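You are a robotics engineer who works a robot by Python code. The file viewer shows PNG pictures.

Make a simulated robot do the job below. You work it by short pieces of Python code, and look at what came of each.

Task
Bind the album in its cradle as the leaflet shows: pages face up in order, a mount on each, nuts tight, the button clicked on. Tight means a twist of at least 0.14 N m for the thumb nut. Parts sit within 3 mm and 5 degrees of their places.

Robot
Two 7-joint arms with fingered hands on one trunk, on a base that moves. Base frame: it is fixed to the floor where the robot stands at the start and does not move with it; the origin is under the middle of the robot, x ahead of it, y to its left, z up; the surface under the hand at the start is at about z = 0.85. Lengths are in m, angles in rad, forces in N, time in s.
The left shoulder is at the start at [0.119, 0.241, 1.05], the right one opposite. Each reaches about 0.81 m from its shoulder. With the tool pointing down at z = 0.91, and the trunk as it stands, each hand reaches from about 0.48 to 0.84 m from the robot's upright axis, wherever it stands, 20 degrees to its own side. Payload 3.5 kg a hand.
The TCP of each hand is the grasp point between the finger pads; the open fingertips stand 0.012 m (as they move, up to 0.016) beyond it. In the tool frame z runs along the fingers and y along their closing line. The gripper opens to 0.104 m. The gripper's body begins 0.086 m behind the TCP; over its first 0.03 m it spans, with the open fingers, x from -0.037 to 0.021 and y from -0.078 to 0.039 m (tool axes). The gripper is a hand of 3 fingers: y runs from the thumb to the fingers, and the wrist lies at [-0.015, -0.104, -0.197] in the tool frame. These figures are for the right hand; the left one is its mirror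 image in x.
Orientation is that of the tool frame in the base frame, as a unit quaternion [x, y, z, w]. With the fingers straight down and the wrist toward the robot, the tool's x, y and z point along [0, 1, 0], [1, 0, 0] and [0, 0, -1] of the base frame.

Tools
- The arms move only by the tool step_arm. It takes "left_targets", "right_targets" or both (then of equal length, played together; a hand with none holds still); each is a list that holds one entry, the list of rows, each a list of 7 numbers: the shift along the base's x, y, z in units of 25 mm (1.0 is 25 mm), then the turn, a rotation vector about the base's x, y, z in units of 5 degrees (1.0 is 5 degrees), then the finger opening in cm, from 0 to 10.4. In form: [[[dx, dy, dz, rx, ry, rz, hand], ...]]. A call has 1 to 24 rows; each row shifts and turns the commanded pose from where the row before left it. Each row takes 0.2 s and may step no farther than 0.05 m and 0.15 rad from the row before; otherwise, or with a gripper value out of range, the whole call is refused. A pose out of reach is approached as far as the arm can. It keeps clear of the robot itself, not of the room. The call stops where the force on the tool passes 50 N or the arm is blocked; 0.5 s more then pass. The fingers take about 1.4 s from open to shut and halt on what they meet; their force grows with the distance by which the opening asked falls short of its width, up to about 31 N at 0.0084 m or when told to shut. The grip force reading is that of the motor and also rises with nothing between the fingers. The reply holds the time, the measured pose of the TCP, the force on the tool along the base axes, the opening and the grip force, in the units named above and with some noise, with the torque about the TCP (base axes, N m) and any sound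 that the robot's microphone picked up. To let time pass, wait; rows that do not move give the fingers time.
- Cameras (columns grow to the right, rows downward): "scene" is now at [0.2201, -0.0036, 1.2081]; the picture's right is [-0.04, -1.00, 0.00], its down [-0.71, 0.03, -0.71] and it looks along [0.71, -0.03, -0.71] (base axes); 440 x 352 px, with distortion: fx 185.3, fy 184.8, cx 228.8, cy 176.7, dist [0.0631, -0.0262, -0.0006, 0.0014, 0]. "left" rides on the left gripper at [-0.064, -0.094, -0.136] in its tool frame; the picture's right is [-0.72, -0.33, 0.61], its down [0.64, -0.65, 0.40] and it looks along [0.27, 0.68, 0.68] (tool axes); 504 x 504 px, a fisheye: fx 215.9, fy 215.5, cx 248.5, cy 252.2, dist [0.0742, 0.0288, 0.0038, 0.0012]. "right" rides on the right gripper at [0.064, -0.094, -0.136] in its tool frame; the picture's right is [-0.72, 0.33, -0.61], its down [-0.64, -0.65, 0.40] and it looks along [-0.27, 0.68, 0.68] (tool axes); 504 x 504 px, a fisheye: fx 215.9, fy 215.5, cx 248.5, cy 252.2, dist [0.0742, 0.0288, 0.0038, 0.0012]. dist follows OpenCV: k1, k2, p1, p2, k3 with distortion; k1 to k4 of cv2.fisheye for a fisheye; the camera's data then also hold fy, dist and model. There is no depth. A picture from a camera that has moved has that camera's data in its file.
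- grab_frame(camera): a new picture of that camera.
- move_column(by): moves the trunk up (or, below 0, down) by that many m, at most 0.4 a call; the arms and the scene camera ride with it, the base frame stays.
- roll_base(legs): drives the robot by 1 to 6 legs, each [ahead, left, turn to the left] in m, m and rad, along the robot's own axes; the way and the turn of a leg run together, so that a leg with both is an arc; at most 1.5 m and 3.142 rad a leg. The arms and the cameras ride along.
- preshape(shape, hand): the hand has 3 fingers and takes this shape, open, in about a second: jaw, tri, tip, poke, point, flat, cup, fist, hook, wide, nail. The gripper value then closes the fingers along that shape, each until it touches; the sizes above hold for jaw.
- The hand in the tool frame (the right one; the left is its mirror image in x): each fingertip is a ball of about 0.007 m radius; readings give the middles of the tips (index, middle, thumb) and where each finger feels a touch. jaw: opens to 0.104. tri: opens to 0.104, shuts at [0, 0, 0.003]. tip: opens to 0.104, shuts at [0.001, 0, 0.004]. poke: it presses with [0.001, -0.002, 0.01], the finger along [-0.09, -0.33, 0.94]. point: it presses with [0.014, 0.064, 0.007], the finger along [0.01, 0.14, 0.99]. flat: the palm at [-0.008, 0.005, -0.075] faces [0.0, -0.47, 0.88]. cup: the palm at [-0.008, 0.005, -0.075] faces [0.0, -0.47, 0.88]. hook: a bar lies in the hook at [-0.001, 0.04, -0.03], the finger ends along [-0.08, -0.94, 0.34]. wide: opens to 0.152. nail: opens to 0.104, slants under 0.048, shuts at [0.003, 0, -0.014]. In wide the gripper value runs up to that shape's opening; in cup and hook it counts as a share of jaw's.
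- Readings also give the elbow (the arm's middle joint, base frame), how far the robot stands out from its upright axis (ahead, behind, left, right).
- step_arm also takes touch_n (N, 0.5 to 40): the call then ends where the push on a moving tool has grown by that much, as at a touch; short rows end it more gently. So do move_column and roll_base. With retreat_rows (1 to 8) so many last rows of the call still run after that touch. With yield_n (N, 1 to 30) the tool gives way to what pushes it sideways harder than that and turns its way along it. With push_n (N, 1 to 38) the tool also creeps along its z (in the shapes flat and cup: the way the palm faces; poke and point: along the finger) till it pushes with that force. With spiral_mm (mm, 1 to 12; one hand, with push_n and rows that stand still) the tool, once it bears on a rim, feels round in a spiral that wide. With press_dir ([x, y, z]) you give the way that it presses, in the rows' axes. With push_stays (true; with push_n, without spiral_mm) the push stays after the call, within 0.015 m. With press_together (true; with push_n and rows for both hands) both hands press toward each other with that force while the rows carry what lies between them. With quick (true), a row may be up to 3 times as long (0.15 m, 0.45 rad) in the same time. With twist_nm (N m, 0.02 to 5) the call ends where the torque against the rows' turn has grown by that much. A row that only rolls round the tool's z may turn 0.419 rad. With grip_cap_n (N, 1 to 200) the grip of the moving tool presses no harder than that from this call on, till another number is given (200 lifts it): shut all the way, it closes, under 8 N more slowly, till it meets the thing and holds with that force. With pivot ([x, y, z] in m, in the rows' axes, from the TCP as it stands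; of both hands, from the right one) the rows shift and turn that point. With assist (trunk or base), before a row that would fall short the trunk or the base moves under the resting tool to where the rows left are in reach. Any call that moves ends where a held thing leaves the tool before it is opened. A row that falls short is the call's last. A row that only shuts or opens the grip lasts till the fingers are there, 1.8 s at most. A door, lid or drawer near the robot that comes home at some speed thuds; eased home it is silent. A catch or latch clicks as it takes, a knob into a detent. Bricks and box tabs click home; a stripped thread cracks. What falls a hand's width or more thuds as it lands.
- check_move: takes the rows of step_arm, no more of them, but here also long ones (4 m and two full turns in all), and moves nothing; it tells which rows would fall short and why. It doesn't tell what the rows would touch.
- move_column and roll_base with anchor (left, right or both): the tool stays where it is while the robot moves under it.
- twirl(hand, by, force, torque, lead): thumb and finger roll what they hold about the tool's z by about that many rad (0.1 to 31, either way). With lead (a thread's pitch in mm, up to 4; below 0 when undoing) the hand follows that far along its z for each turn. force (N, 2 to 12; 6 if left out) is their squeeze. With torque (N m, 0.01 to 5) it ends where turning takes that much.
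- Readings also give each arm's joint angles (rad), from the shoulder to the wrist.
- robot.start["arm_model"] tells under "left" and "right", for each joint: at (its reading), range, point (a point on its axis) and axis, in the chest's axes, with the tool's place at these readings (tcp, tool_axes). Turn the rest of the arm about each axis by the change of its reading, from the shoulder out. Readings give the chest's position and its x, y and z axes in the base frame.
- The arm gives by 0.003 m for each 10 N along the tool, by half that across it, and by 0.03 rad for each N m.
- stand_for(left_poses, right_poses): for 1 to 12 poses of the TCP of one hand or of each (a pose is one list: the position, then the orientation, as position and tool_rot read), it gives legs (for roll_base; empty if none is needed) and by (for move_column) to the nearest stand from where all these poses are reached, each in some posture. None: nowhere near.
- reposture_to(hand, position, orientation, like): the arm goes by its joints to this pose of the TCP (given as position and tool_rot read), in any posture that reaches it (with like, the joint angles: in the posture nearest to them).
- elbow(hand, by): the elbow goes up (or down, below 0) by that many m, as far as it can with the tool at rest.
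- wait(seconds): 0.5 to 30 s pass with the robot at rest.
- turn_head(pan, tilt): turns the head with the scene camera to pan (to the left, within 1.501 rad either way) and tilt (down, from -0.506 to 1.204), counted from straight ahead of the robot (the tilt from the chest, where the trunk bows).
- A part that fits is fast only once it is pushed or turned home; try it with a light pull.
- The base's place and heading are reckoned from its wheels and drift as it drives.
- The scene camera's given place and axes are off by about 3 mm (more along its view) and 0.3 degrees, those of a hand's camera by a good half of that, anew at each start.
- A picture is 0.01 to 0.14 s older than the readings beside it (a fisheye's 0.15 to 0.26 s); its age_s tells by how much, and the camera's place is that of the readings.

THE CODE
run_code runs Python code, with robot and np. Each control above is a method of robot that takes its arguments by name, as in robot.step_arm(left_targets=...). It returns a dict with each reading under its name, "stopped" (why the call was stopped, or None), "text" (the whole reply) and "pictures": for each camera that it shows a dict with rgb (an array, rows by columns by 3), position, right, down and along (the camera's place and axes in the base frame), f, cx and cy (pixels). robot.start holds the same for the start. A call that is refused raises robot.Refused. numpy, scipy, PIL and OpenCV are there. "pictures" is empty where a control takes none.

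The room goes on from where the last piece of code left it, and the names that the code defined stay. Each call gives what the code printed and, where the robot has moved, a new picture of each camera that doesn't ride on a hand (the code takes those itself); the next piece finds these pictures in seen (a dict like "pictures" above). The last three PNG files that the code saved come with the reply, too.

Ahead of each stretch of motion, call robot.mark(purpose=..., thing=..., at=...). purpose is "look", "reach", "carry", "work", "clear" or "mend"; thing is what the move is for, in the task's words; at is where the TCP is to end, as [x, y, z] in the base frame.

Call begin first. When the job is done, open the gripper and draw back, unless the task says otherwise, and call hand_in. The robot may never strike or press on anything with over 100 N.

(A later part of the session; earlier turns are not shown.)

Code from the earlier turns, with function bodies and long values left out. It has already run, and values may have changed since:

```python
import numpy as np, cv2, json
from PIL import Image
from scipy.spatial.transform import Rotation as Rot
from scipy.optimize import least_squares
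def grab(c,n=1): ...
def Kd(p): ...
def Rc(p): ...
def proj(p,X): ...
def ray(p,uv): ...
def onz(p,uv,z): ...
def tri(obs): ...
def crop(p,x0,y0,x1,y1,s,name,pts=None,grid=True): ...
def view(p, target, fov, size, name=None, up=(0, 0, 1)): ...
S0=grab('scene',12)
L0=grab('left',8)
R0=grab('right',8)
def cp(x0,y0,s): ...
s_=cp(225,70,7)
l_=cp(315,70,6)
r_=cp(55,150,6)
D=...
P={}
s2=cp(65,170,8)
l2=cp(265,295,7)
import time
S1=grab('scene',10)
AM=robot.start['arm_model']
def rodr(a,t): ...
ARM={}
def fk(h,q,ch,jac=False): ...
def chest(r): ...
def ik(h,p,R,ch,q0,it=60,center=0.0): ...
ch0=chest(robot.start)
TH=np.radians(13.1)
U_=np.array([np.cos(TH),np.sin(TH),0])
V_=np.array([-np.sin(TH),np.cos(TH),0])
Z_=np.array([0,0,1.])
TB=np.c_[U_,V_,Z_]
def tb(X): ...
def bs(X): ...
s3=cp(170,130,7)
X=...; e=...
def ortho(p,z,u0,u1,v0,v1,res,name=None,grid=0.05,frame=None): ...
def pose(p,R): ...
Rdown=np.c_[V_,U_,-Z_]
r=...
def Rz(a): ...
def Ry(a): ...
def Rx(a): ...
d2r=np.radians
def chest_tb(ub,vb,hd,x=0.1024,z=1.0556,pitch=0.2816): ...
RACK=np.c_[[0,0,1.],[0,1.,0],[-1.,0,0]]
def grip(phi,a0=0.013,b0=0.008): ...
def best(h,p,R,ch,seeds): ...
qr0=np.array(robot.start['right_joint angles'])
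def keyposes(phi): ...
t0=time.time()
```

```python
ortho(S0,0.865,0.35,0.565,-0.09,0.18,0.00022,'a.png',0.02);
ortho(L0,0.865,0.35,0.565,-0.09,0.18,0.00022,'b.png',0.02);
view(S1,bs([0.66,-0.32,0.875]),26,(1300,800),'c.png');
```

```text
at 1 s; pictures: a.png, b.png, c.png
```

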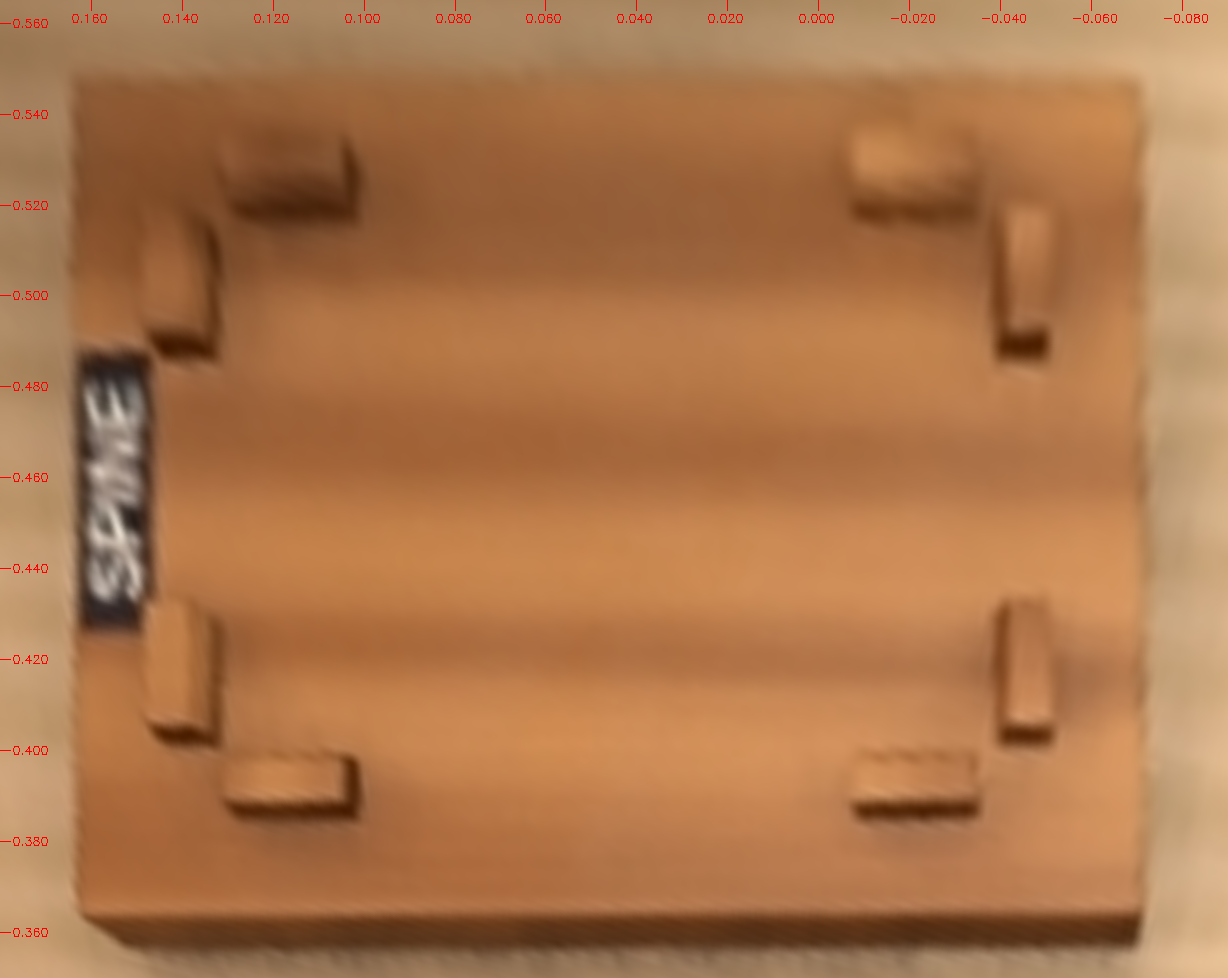

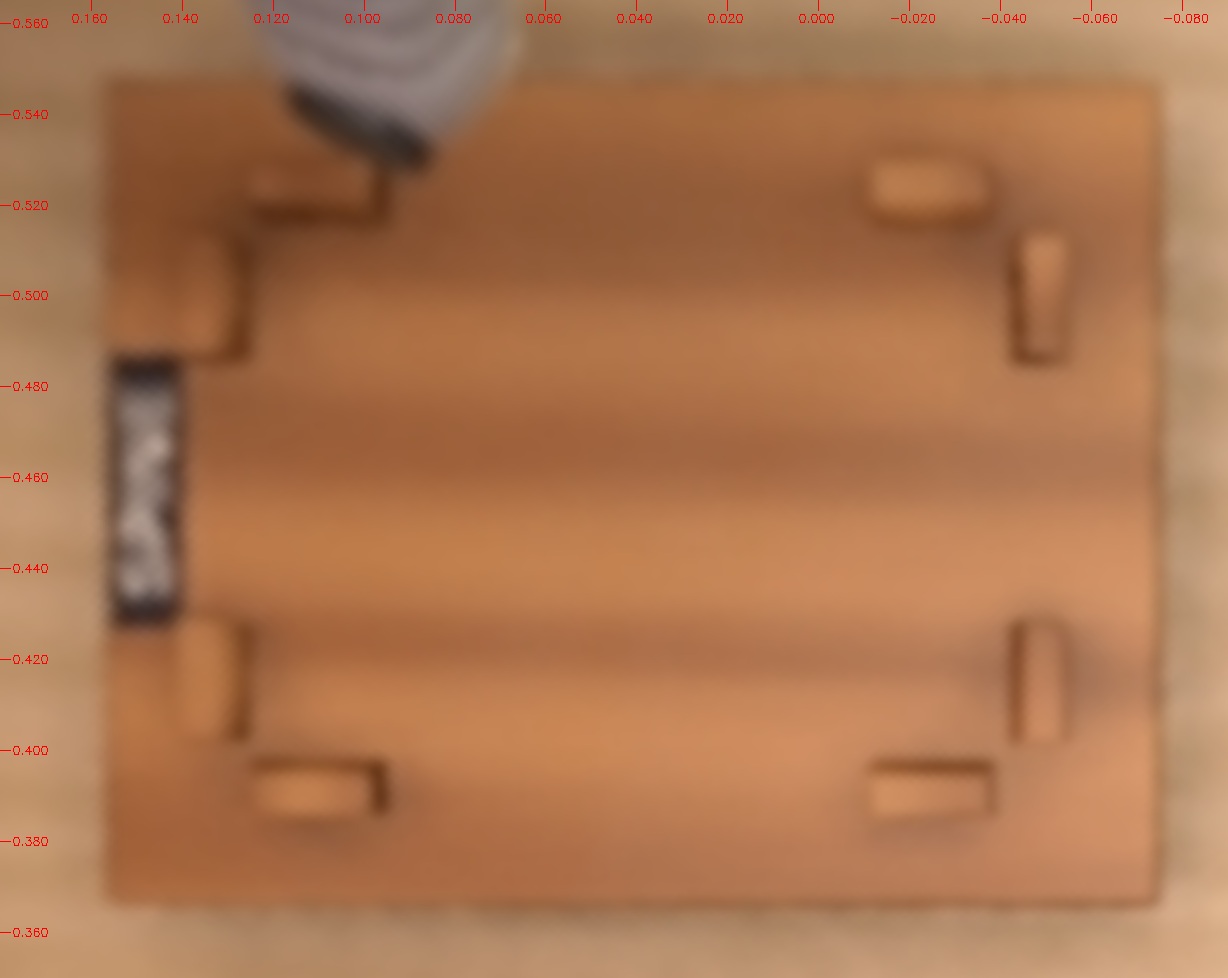

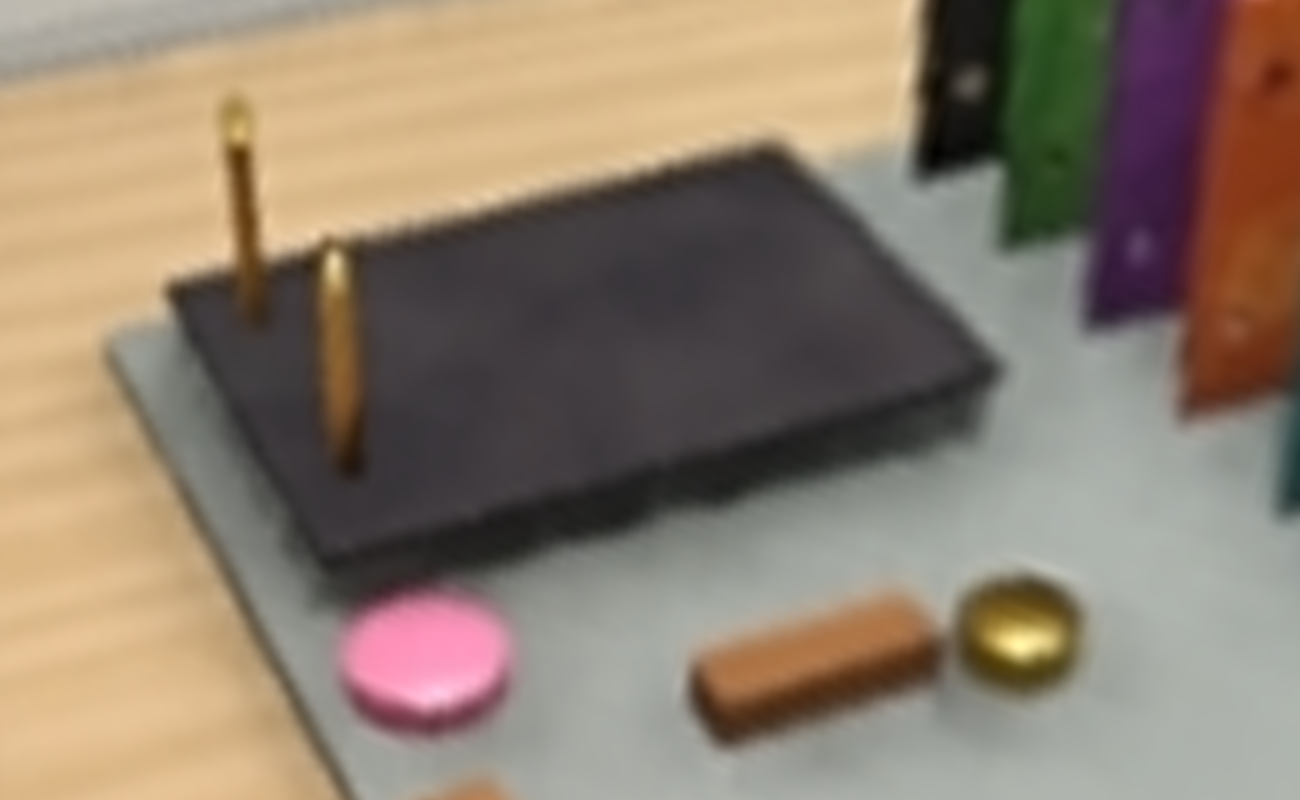

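```python
from scipy.spatial.transform import Slerp
from scipy.interpolate import CubicSpline, PchipInterpolator
import pickle
T0=np.zeros(3)
def tb(X): return (np.array(X,float)-T0)@TB
def bs(X): return np.array(X,float)@TB.T+T0
LAST=dict(r); LAST=robot.grab_frame(camera='right')
def rv(R): return Rot.from_matrix(R).as_rotvec()
def ex(v): return Rot.from_rotvec(v).as_matrix()
def cur(h,r=None):
    r=r or LAST
    return tb(r[h+'_position']),TB.T@Rot.from_quat(r[h+'_tool_rot']).as_matrix()
OPEN={'left':0.104,'right':0.104}
def path(h,wps,vmax=0.04,wmax=0.12,start=None,blend=0.5,ease=True,n=None):
    # wps: list of (p,R,opening) in table frame; corners are rounded
    p0,R0_=start[:2] if start else cur(h); o0=start[2] if start else OPEN[h]
    W=[(np.array(p0),R0_,o0)]
    for w in wps: W.append((np.array(w[0],float) if w[0] is not None else W[-1][0],w[1] if w[1] is not None else W[-1][1],w[2] if len(w)>2 and w[2] is not None else W[-1][2]))
    L=[max(np.linalg.norm(b[0]-a[0])/vmax,np.linalg.norm(rv(b[1]@a[1].T))/wmax,1e-3) for a,b in zip(W,W[1:])]
    S=np.r_[0,np.cumsum(L)]
    def lin(s):
        i=min(max(np.searchsorted(S,s,'right')-1,0),len(L)-1); t=(s-S[i])/L[i]; a,b=W[i],W[i+1]
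        return a[0]+(b[0]-a[0])*t,ex(rv(b[1]@a[1].T)*t)@a[1],a[2]+(b[2]-a[2])*t
    def at(s):
        for i in range(1,len(W)-1):
            b=min(L[i-1],L[i])*0.5*blend*2 if blend<=0.5 else min(L[i-1],L[i])*0.5
            b=min(b,2.0)
            if b>1e-6 and abs(s-S[i])<b:
                t=(s-S[i]+b)/(2*b); A=lin(S[i]-b+t*b); B=lin(S[i]+t*b)
                return A[0]+(B[0]-A[0])*t,ex(rv(B[1]@A[1].T)*t)@A[1],lin(s)[2]
        return lin(s)
    N=n or int(np.ceil(S[-1]+(1.5 if ease and S[-1]>0.6 else 0)))
    N=max(N,1)
    w=np.ones(N)
    if ease and N>=3:
        w[0]=0.5; w[-1]=0.35
        if N>=5: w[-2]=0.75
    ss=np.cumsum(w)/w.sum()*S[-1]
    return [W[0]]+[at(s) for s in ss]
def torows(Pth):
    return [[*map(float,TB@(b[0]-a[0])/0.025),*map(float,TB@rv(b[1]@a[1].T)/d2r(5)),float(b[2]*100)] for a,b in zip(Pth,Pth[1:])]
def show(h,r=None):
    r=r or LAST; p,R=cur(h,r)
    print(h,'t',r['time'],'p',p,'F',np.round(np.array(r[h+'_contact_force'])@TB,1),'M',np.round(np.array(r[h+'_moment'])@TB,2),'open',r[h+'_opening'],'gf',r[h+'_finger_force'],'q',r[h+'_joint angles'],'stop',r['stopped'])
def extra(r):
    std=('time','trunk travel','robot x','stands out','chest','head pan')
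    for l in r['text'].split('\n'):
        if l.startswith(std): continue
        if any(l.startswith(h+'_'+k+':') for h in('left','right') for k in('position','tool_rot','contact_force','moment','opening','finger_force','shape','fingertips','joint angles','elbow')): continue
        print('  >',l)
def run(h,rows,quiet=False,**kw):
    global LAST
    for i in range(0,len(rows),24):
        LAST=robot.step_arm(**{h+'_targets':[rows[i:i+24]]},**kw); OPEN[h]=rows[i:i+24][-1][6]/100
        if not quiet: extra(LAST)
        if LAST['stopped']: break
    if not quiet: show(h)
    return LAST
def go(h,wps,vmax=0.04,wmax=0.12,blend=0.5,ease=True,n=None,hold=0,quiet=False,**kw):
    rows=torows(path(h,wps,vmax,wmax,blend=blend,ease=ease,n=n))
    rows+= [[0,0,0,0,0,0,rows[-1][6]]]*hold
    return run(h,rows,quiet,**kw)
def chk(h,wps,start=None):
    W=[start or (*cur(h),OPEN[h])]
    for w in wps: W.append((np.array(w[0],float),w[1],w[2] if len(w)>2 else W[-1][2]))
    r=robot.check_move(**{h+'_targets':[torows(W)]}); print(r['text']); return r
def mark(purpose,thing,p): robot.mark(purpose=purpose,thing=thing,at=[float(x) for x in bs(p)])
DOWN=np.c_[[0,1.,0],[1.,0,0],[0,0,-1.]]
chk('right',[([0.688,-0.308,0.96],DOWN),([0.688,-0.308,0.885],DOWN),([0.66,-0.3,0.99],DOWN),([0.457,0.054,0.95],DOWN),([0.457,0.054,0.875],DOWN)]);
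```

```text
Traceback (most recent call last):
  File "code11", line 70, in <module>
    chk('right',[([0.688,-0.308,0.96],DOWN),([0.688,-0.308,0.885],DOWN),([0.66,-0.3,0.99],DOWN),([0.457,0.054,0.95],DOWN),([0.457,0.054,0.875],DOWN)]);
    ~~~^^^^^^^^^^^^^^^^^^^^^^^^^^^^^^^^^^^^^^^^^^^^^^^^^^^^^^^^^^^^^^^^^^^^^^^^^^^^^^^^^^^^^^^^^^^^^^^^^^^^^^^^^^^^^^^^^^^^^^^^^^^^^^^^^^^^^^^^^^^^^^^
  File "code11", line 65, in chk
    W=[start or (*cur(h),OPEN[h])]
                  ~~~^^^
  File "code11", line 13, in cur
    return tb(r[h+'_position']),TB.T@Rot.from_quat(r[h+'_tool_rot']).as_matrix()
              ~^^^^^^^^^^^^^^^
KeyError: 'right_position'
at 1 s; pictures: none, as the robot has not moved
```

```python
print(LAST.keys()); print(LAST['text'])
LAST=dict(robot.start)
chk('right',[([0.688,-0.308,0.96],DOWN),([0.688,-0.308,0.885],DOWN),([0.66,-0.3,0.99],DOWN),([0.457,0.054,0.95],DOWN),([0.457,0.054,0.875],DOWN)]);
```

```text
dict_keys(['stopped', 'text', 'taken', 'pictures'])
taken
every row is in reach
right fingertips at the last pose, as now bent (base frame): [[0.489, 0.176, 0.872], [0.494, 0.159, 0.871], [0.377, 0.143, 0.873]]
at 1 s; pictures: scene
```

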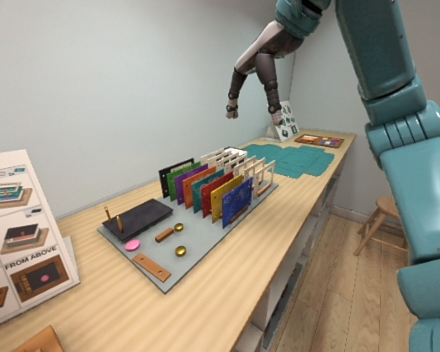

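```python
def go2(wl,wr,vmax=0.04,wmax=0.12,**kw):
    global LAST
    n=max(len(path('left',wl,vmax,wmax)),len(path('right',wr,vmax,wmax)))-1
    a=torows(path('left',wl,vmax,wmax,n=n)); b=torows(path('right',wr,vmax,wmax,n=n))
    for i in range(0,n,24):
        LAST=robot.step_arm(left_targets=[a[i:i+24]],right_targets=[b[i:i+24]],**kw); extra(LAST)
        if LAST['stopped']: break
    OPEN['left']=a[-1][6]/100; OPEN['right']=b[-1][6]/100; show('left'); show('right')
pl=[0.47,0.29,1.15]; Rl=Rz(d2r(5))@DOWN
c=chk('left',[(pl,Rl)])
if c['text'].startswith('every'):
    mark('reach','back cover',[0.688,-0.308,0.95])
    LAST=robot.preshape(shape='wide',hand='right'); extra(LAST); print(LAST['right_opening'],LAST['right_fingertips']); OPEN['right']=LAST['right_opening']
    go2([(pl,Rl,0.104)],[([0.688,-0.308,0.95],DOWN,0.135)])
    print(LAST['right_fingertips'],LAST['chest position'],LAST['chest axes'])
    R1=grab('right',6); L1=grab('left',6); S2=grab('scene',6)
    crop(R1,0,0,504,504,2,'a.png'); crop(L1,0,0,504,504,2,'b.png')
```

```text
every row is in reach
left fingertips at the last pose, as now bent (base frame): [[0.449, 0.401, 1.147], [0.445, 0.417, 1.146], [0.336, 0.37, 1.148]]
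0.15 [[0.0059, 0.0819, -0.013], [-0.0111, 0.0809, -0.0123], [-0.002, -0.0832, -0.0148]]
  > left joints allow a turn about the tool's z of: [1.92, 0.0]
  > right joints allow a turn about the tool's z of: [1.047, -0.698]
left t 5.2 p [0.4702 0.2888 1.1506] F [ 0.4 -0.7  0.3] M [0.   0.01 0.01] open 0.1039 gf 0.1 q [2.941, 1.306, -1.613, 1.988, 1.703, -2.011, 0.922] stop None
right t 5.2 p [ 0.6889 -0.3082  0.9512] F [-0.6 -0.8 -0.5] M [-0.01 -0.01  0.  ] open 0.1354 gf 0.0 q [1.963, 0.368, -1.421, 1.005, 1.293, -1.197, 0.436] stop None
[[0.006, 0.0711, -0.0055], [-0.0108, 0.0731, -0.0049], [0.0003, -0.072, -0.0055]] [0.0987, 0.0009, 1.0561] [[0.9609, 0.0, -0.2769], [0.0, 1.0, 0.0], [0.2769, -0.0001, 0.9609]]
at 5 s; pictures: scene, a.png, b.png
```

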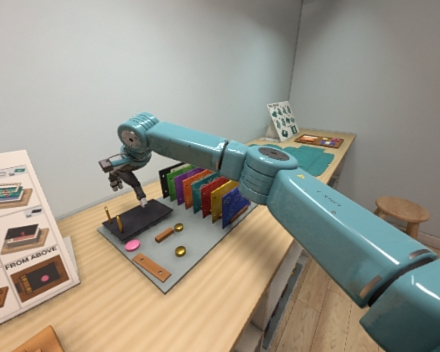

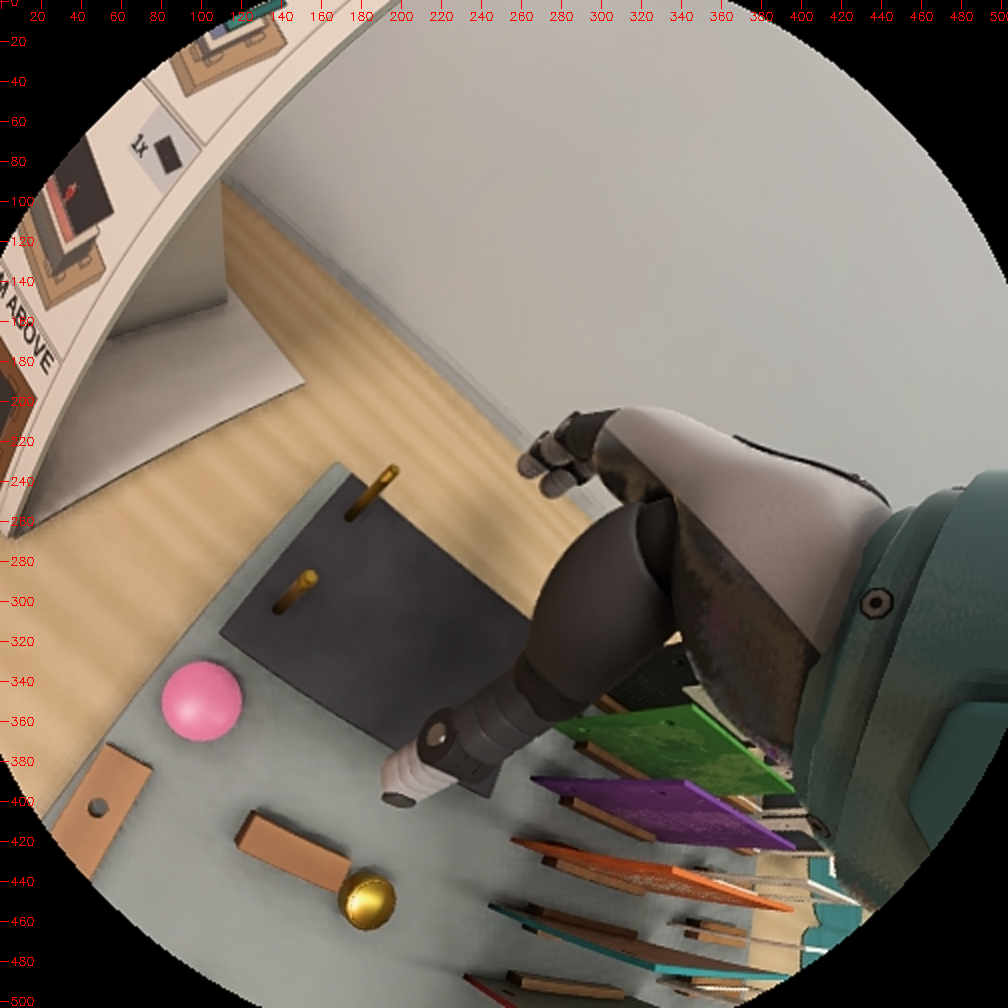

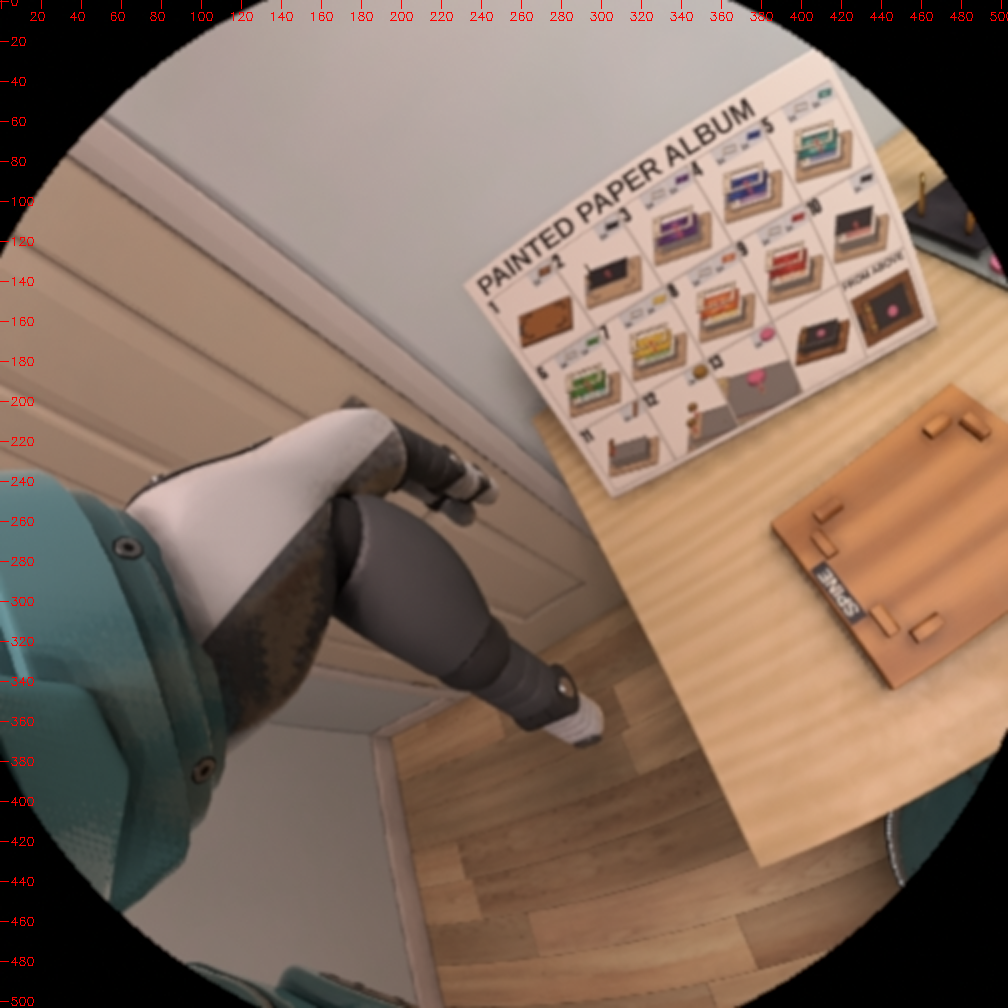

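```python
crop(R1,20,220,260,480,5,'a.png')
crop(R1,225,310,450,504,6,'b.png')
crop(S2,80,100,200,260,7,'c.png');
```

```text
at 5 s; pictures: a.png, b.png, c.png
```

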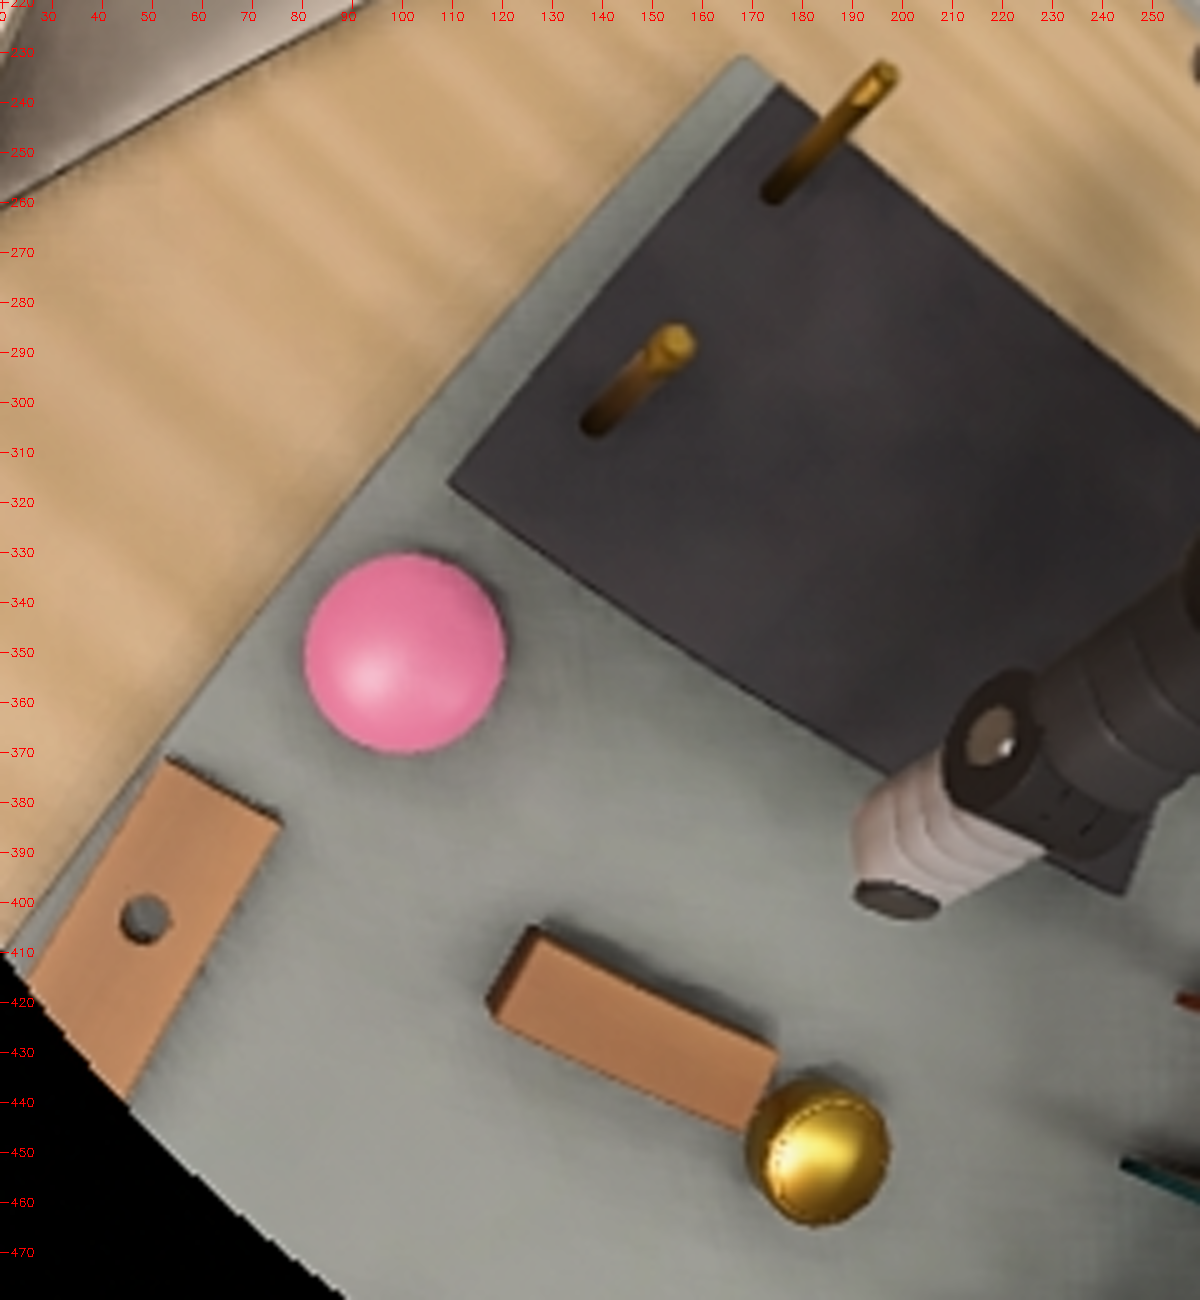

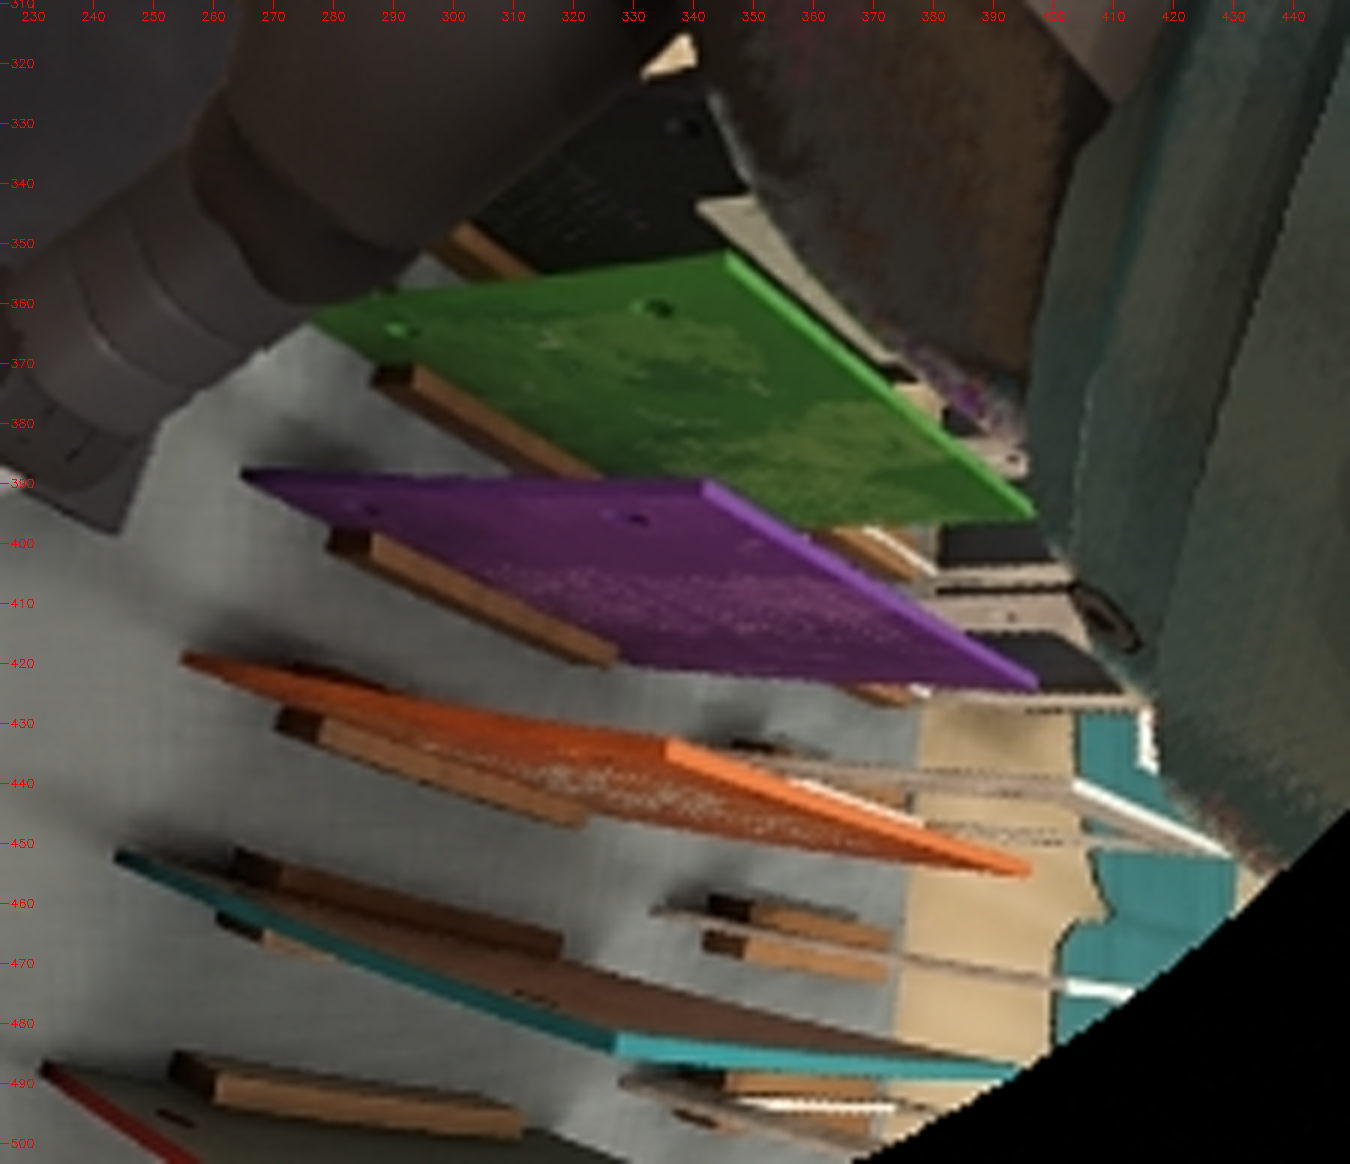

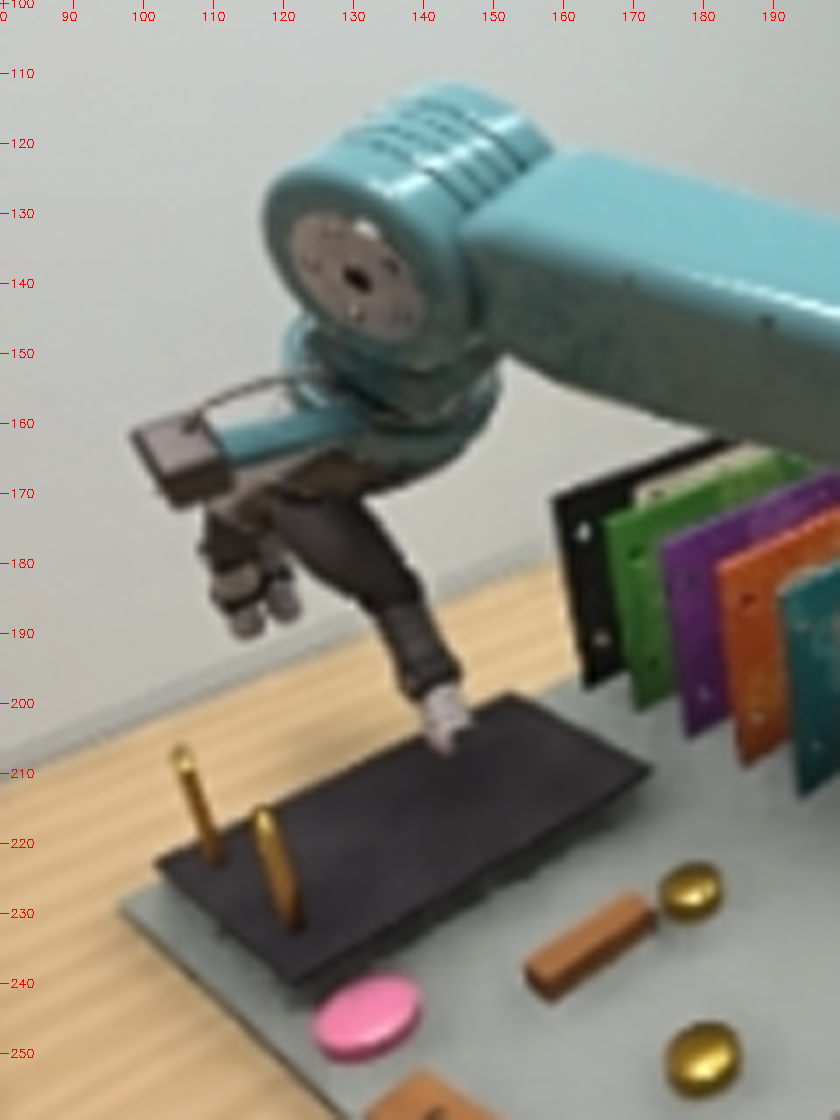

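```python
FR={'S0':(S0,'scene'),'L0':(L0,'left'),'R0':(R0,'right'),'S1':(S1,'scene'),'R1':(R1,'right'),'L1':(L1,'left')}
OBS=[]
for k,v in D.items():
    for fn,f,q in zip(('S0','L0','R0'),(s_,l_,r_),v):
        if q and k not in('blue_tr',): OBS.append((fn,k,f(*q),1.0 if k in('button','nutA','nutB') or k.endswith('_tr') else 0.5))
for k,(a,b) in {'cr_fr':((1087,96),(573,97)),'cr_nr':((1215,640),(1074,545)),'cr_nl':((63,968),(424,1116)),'cr_fl':((256,257),(66,613))}.items():
    OBS+= [('S0',k,s2(*a),.4),('L0',k,l2(*b),.4)]
a_=cp(20,220,5); b_=cp(225,310,6)
for k,q in dict(cov_fl=(780,82),cov_nl=(447,483),cov_nr=(1126,896),mat_fl=(745,55),pf_top=(884,72),pf_base=(773,193),pn_top=(678,340),pn_base=(595,422),button=(405,652),nutA=(817,1153),sh_f=(145,919)).items(): OBS.append(('R1',k,a_(*q),1.5 if k in('button','nutA') else .5))
for k,q in dict(green_tl=(727,255),purple_tl=(705,484),orange_tl=(667,746),teal_tl=(615,1045),green_tr=(1033,510),purple_tr=(1037,683),orange_tr=(1031,872),purple_bl=(243,473),orange_bl=(181,657),teal_bl=(115,856),red_bl=(42,1068)).items(): OBS.append(('R1',k,b_(*q),1.))
crop(L1,375,180,504,355,7,'a.png')
crop(S1,85,195,200,300,10,'b.png')
crop(R0,0,150,60,230,10,'c.png');
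```

```text
at 5 s; pictures: a.png, b.png, c.png
```

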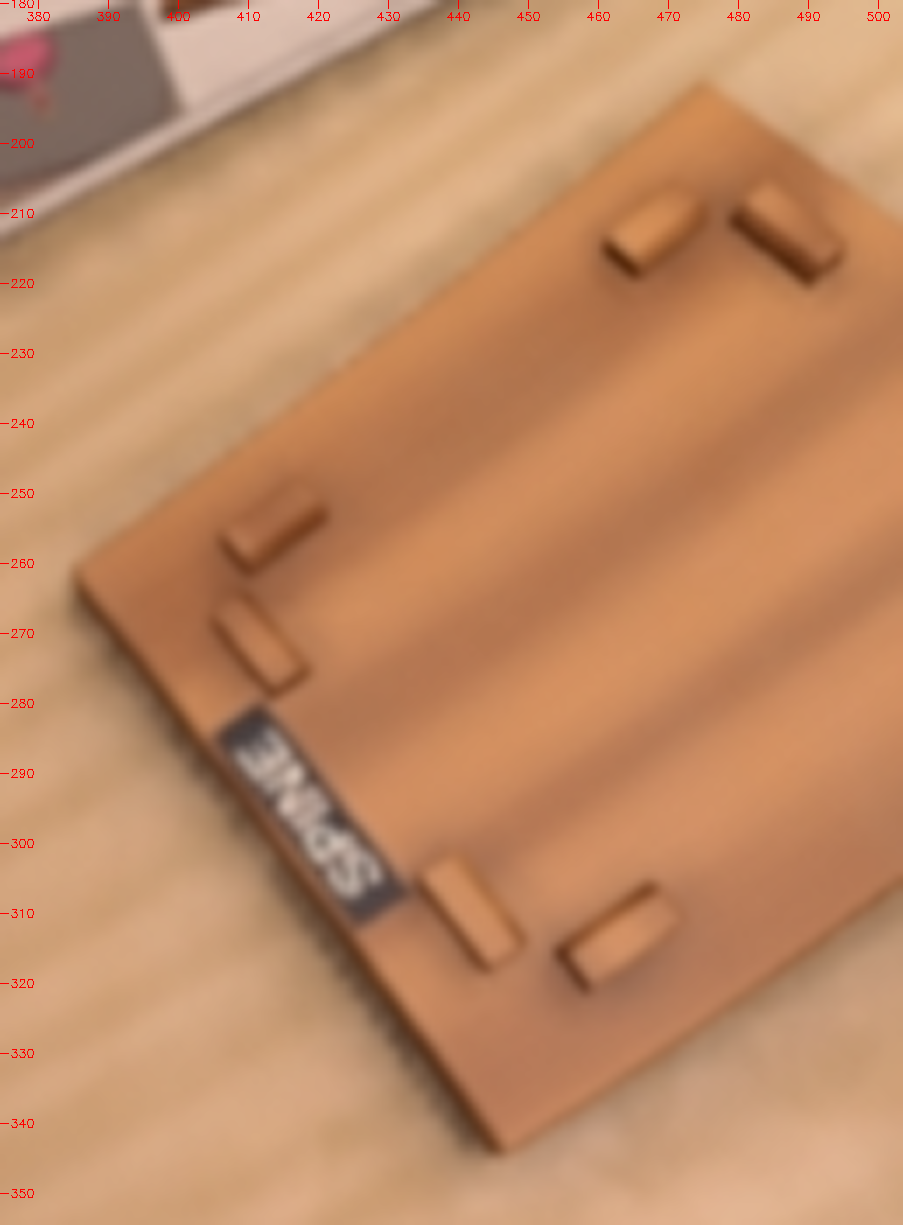

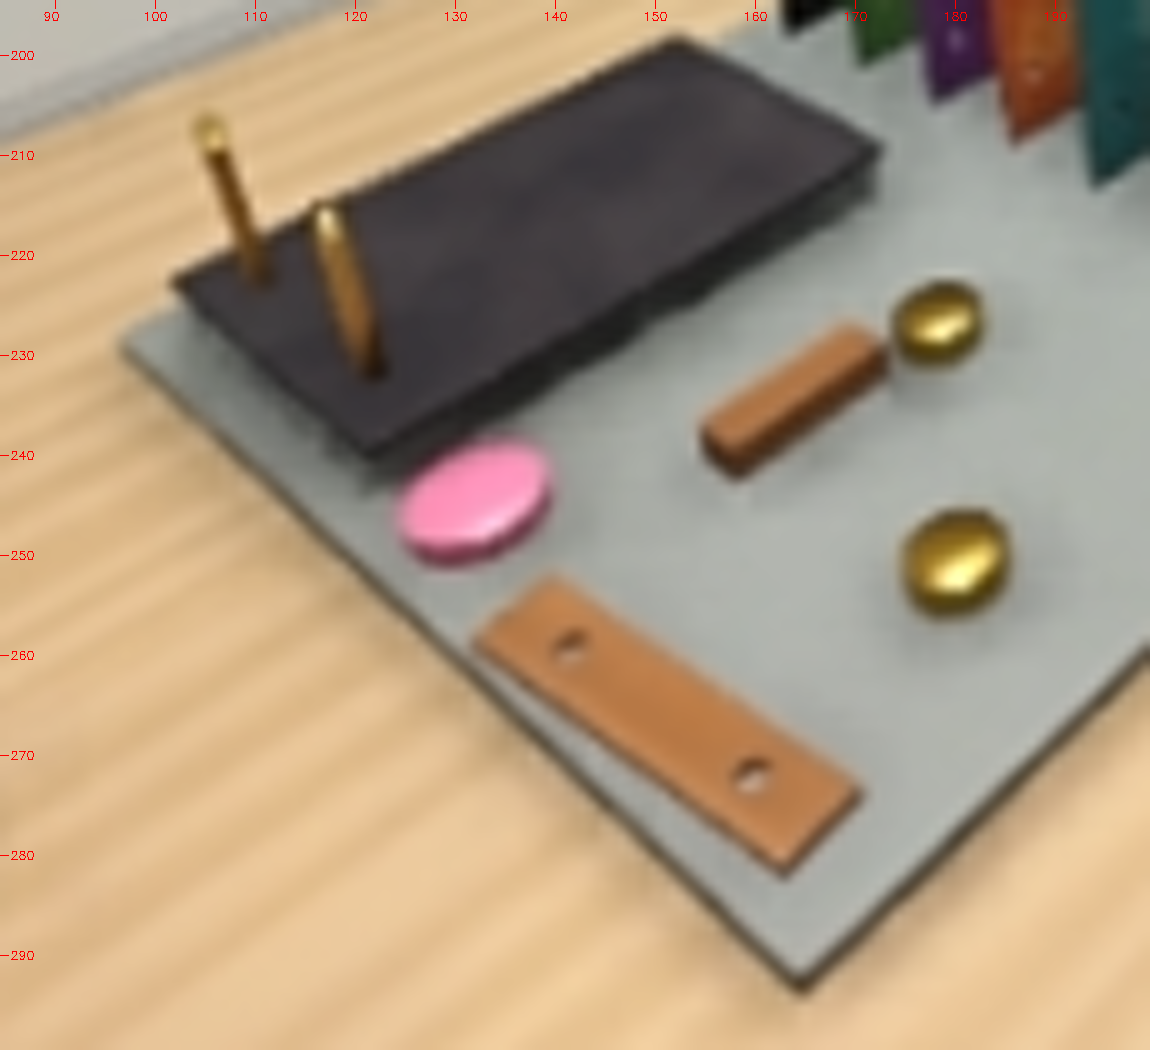

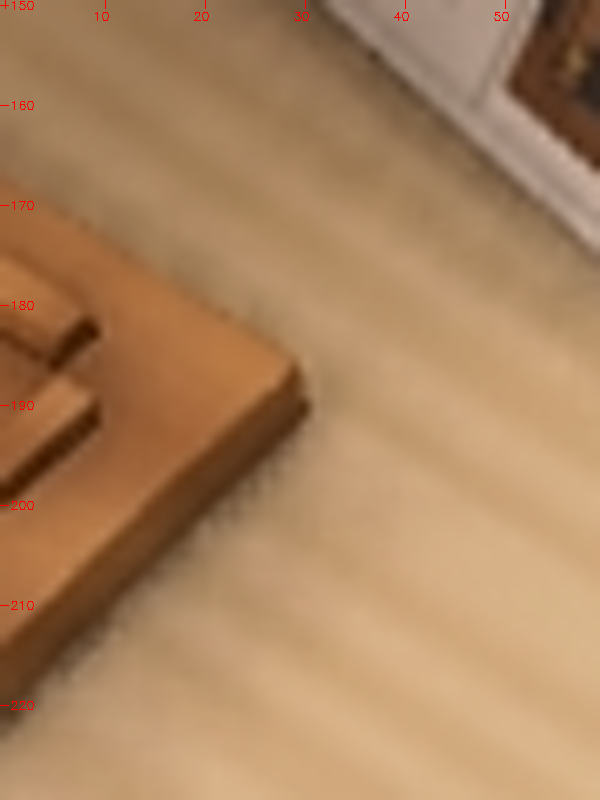

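```python
a_=cp(375,180,7); b_=cp(85,195,10); c_=cp(0,150,10)
OBS+=[('L1','cr_fr',a_(703,78),.4),('L1','cr_fl',a_(73,569),.4),('L1','cr_nl',a_(505,1154),.4),('R0','cr_fr',c_(299,357),.4)]
for k,q in dict(cov_fl=(168,281),cov_fr=(679,34),cov_nr=(886,144),cov_nl=(372,452),mat_fl=(117,342),mat_nl=(800,985),pf_top=(206,117),pf_base=(262,283),pn_top=(324,207),pn_base=(375,373),sh_f=(570,643),sh_n=(753,773)).items(): OBS.append(('S1',k,b_(*q),.5))
CAL={c:np.zeros(6) for c in('scene','left','right')}
def adj(p,x):
    R=Rc(p); q=dict(p); q['position']=p['position']+x[:3]@R; R2=ex(x[3:])@R
    q['right'],q['down'],q['along']=R2; return q
def BA(FR,OBS,verbose=True,fs=(0.0004,0.001)):
    keys=sorted({o[1] for o in OBS}); keys=[k for k in keys if sum(o[1]==k for o in OBS)>1]; obs=[o for o in OBS if o[1] in keys]
    fn=list(FR); cams=list(CAL)
    X0=np.array([tri([(FR[o[0]][0],o[2]) for o in obs if o[1]==k])[0] for k in keys])
    by={f:[o for o in obs if o[0]==f] for f in fn}; idx={f:[keys.index(o[1]) for o in by[f]] for f in fn}
    def res(x):
        c=x[:18].reshape(3,6); fo=x[18:18+6*len(fn)].reshape(-1,6); X=x[18+6*len(fn):].reshape(-1,3); out=[]
        for i,f in enumerate(fn):
            if not by[f]: continue
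            q=adj(FR[f][0],c[cams.index(FR[f][1])]+fo[i])
            out.append(((proj(q,X[idx[f]])-np.array([o[2] for o in by[f]]))/np.array([o[3] for o in by[f]])[:,None]).ravel())
        sg=np.array([[.002,.002,.004,.0035,.0035,.0035],[.0012,.0012,.0022,.002,.002,.002],[.0012,.0012,.0022,.002,.002,.002]])
        out+= [(c/sg).ravel(),(fo/np.array([fs[0]]*3+[fs[1]]*3)).ravel()]
        return np.concatenate(out)
    s=least_squares(res,np.r_[np.zeros(18+6*len(fn)),X0.ravel()],x_scale=1e-3,loss='soft_l1',f_scale=1.5)
    c=s.x[:18].reshape(3,6); fo=s.x[18:18+6*len(fn)].reshape(-1,6); X=s.x[18+6*len(fn):].reshape(-1,3)
    if verbose: print('cost',s.cost,len(obs),'\ncal',c*1000,'\nframes',fo*1000)
    return dict(zip(cams,c)),dict(zip(keys,X)),dict(zip(fn,fo))
CAL,P,FO=BA(FR,OBS)
for k,v in P.items(): print(k,tb(v))
```

```text
cost 24.35714079010958 157 
cal [[ 0.3579 -0.2034  3.3606 -0.3249 -2.9576 -1.1865]
 [-0.6747  0.9422 -1.6742  2.5279  0.0154 -0.1101]
 [ 0.7295  0.3192  2.261  -0.6161 -1.9742  0.1278]] 
frames [[-0.0801 -0.0684  0.0397 -0.2393  0.1095 -0.2336]
 [-0.096   0.074   0.0406  0.454   0.2488 -0.0251]
 [ 0.0213 -0.053   0.0662 -0.3541 -0.3797 -0.0142]
 [ 0.0948  0.0602 -0.0103  0.2119 -0.3271  0.1369]
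 [ 0.054   0.0887 -0.0041  0.1954 -0.0442  0.0461]
 [ 0.0246  0.0193 -0.0909  0.0488 -0.2447 -0.0024]]
black_bl [ 0.7416 -0.4394  0.8588]
black_tl [ 0.7408 -0.4393  0.9726]
black_tr [ 0.7401 -0.6016  0.9725]
blue_bl [ 0.4601 -0.4409  0.8574]
blue_tl [ 0.4604 -0.4406  0.9676]
button [ 0.6074 -0.2501  0.8656]
cov_fl [ 0.7484 -0.2382  0.8756]
cov_fr [ 0.7465 -0.4009  0.8762]
cov_nl [ 0.634  -0.2387  0.8766]
cov_nr [ 0.6346 -0.4018  0.876 ]
cr_fl [0.5431 0.1562 0.8712]
cr_fr [ 0.5435 -0.0728  0.87  ]
cr_nl [0.3644 0.1564 0.8693]
cr_nr [ 0.3644 -0.073   0.8693]
green_bl [ 0.7023 -0.4418  0.8576]
green_tl [ 0.701  -0.44    0.9691]
green_tr [ 0.7021 -0.603   0.9666]
mat_fl [ 0.7639 -0.226   0.8536]
mat_nl [ 0.4411 -0.2258  0.8533]
nutA [ 0.5638 -0.3635  0.8658]
nutB [ 0.4913 -0.3093  0.8652]
orange_bl [ 0.6209 -0.4415  0.8577]
orange_tl [ 0.6212 -0.4407  0.9681]
orange_tr [ 0.6201 -0.6007  0.968 ]
pf_base [ 0.7234 -0.2531  0.8775]
pf_top [ 0.722  -0.2527  0.9356]
pn_base [ 0.6594 -0.2531  0.8771]
pn_top [ 0.6596 -0.2533  0.9339]
purple_bl [ 0.661  -0.4412  0.8588]
purple_tl [ 0.6612 -0.4409  0.9685]
purple_tr [ 0.6608 -0.6013  0.968 ]
red_bl [ 0.5402 -0.4406  0.8581]
red_tl [ 0.541  -0.441   0.9671]
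red_tr [ 0.5395 -0.5993  0.9691]
sh_f [ 0.5486 -0.2408  0.8623]
sh_n [ 0.4844 -0.2454  0.8623]
teal_bl [ 0.5806 -0.4411  0.8581]
teal_tl [ 0.5804 -0.4405  0.9682]
teal_tr [ 0.5807 -0.6006  0.9675]
yellow_bl [ 0.5004 -0.441   0.8572]
yellow_tl [ 0.5009 -0.4404  0.9673]
yellow_tr [ 0.5017 -0.6042  0.9659]
at 5 s; pictures: none, as the robot has not moved
```

```python
def G(c,n=4): return adj(grab(c,n),CAL[c])
def tips(h):
    p,R=cur(h); return p+np.array(LAST[h+'_fingertips'])@R.T
mark('reach','back cover',[0.691,-0.310,0.8745])
go('right',[([0.691,-0.310,0.8745],DOWN,0.132)],vmax=0.02,hold=1)
print(tips('right'))
R2=G('right'); crop(R2,60,150,340,430,4,'a.png')
```

```text
> right joints allow a turn about the tool's z of: [1.222, -0.698]
right t 7.1 p [ 0.6913 -0.309   0.8723] F [ 0.2 -0.9 -0.5] M [-0.01  0.02 -0.01] open 0.132 gf 0.0 q [1.843, 0.398, -1.478, 1.061, 1.225, -1.063, 0.497] stop None
[[ 0.7641 -0.3037  0.8783]
 [ 0.7653 -0.3195  0.8775]
 [ 0.6185 -0.3093  0.8784]]
at 7 s; pictures: scene, a.png
```

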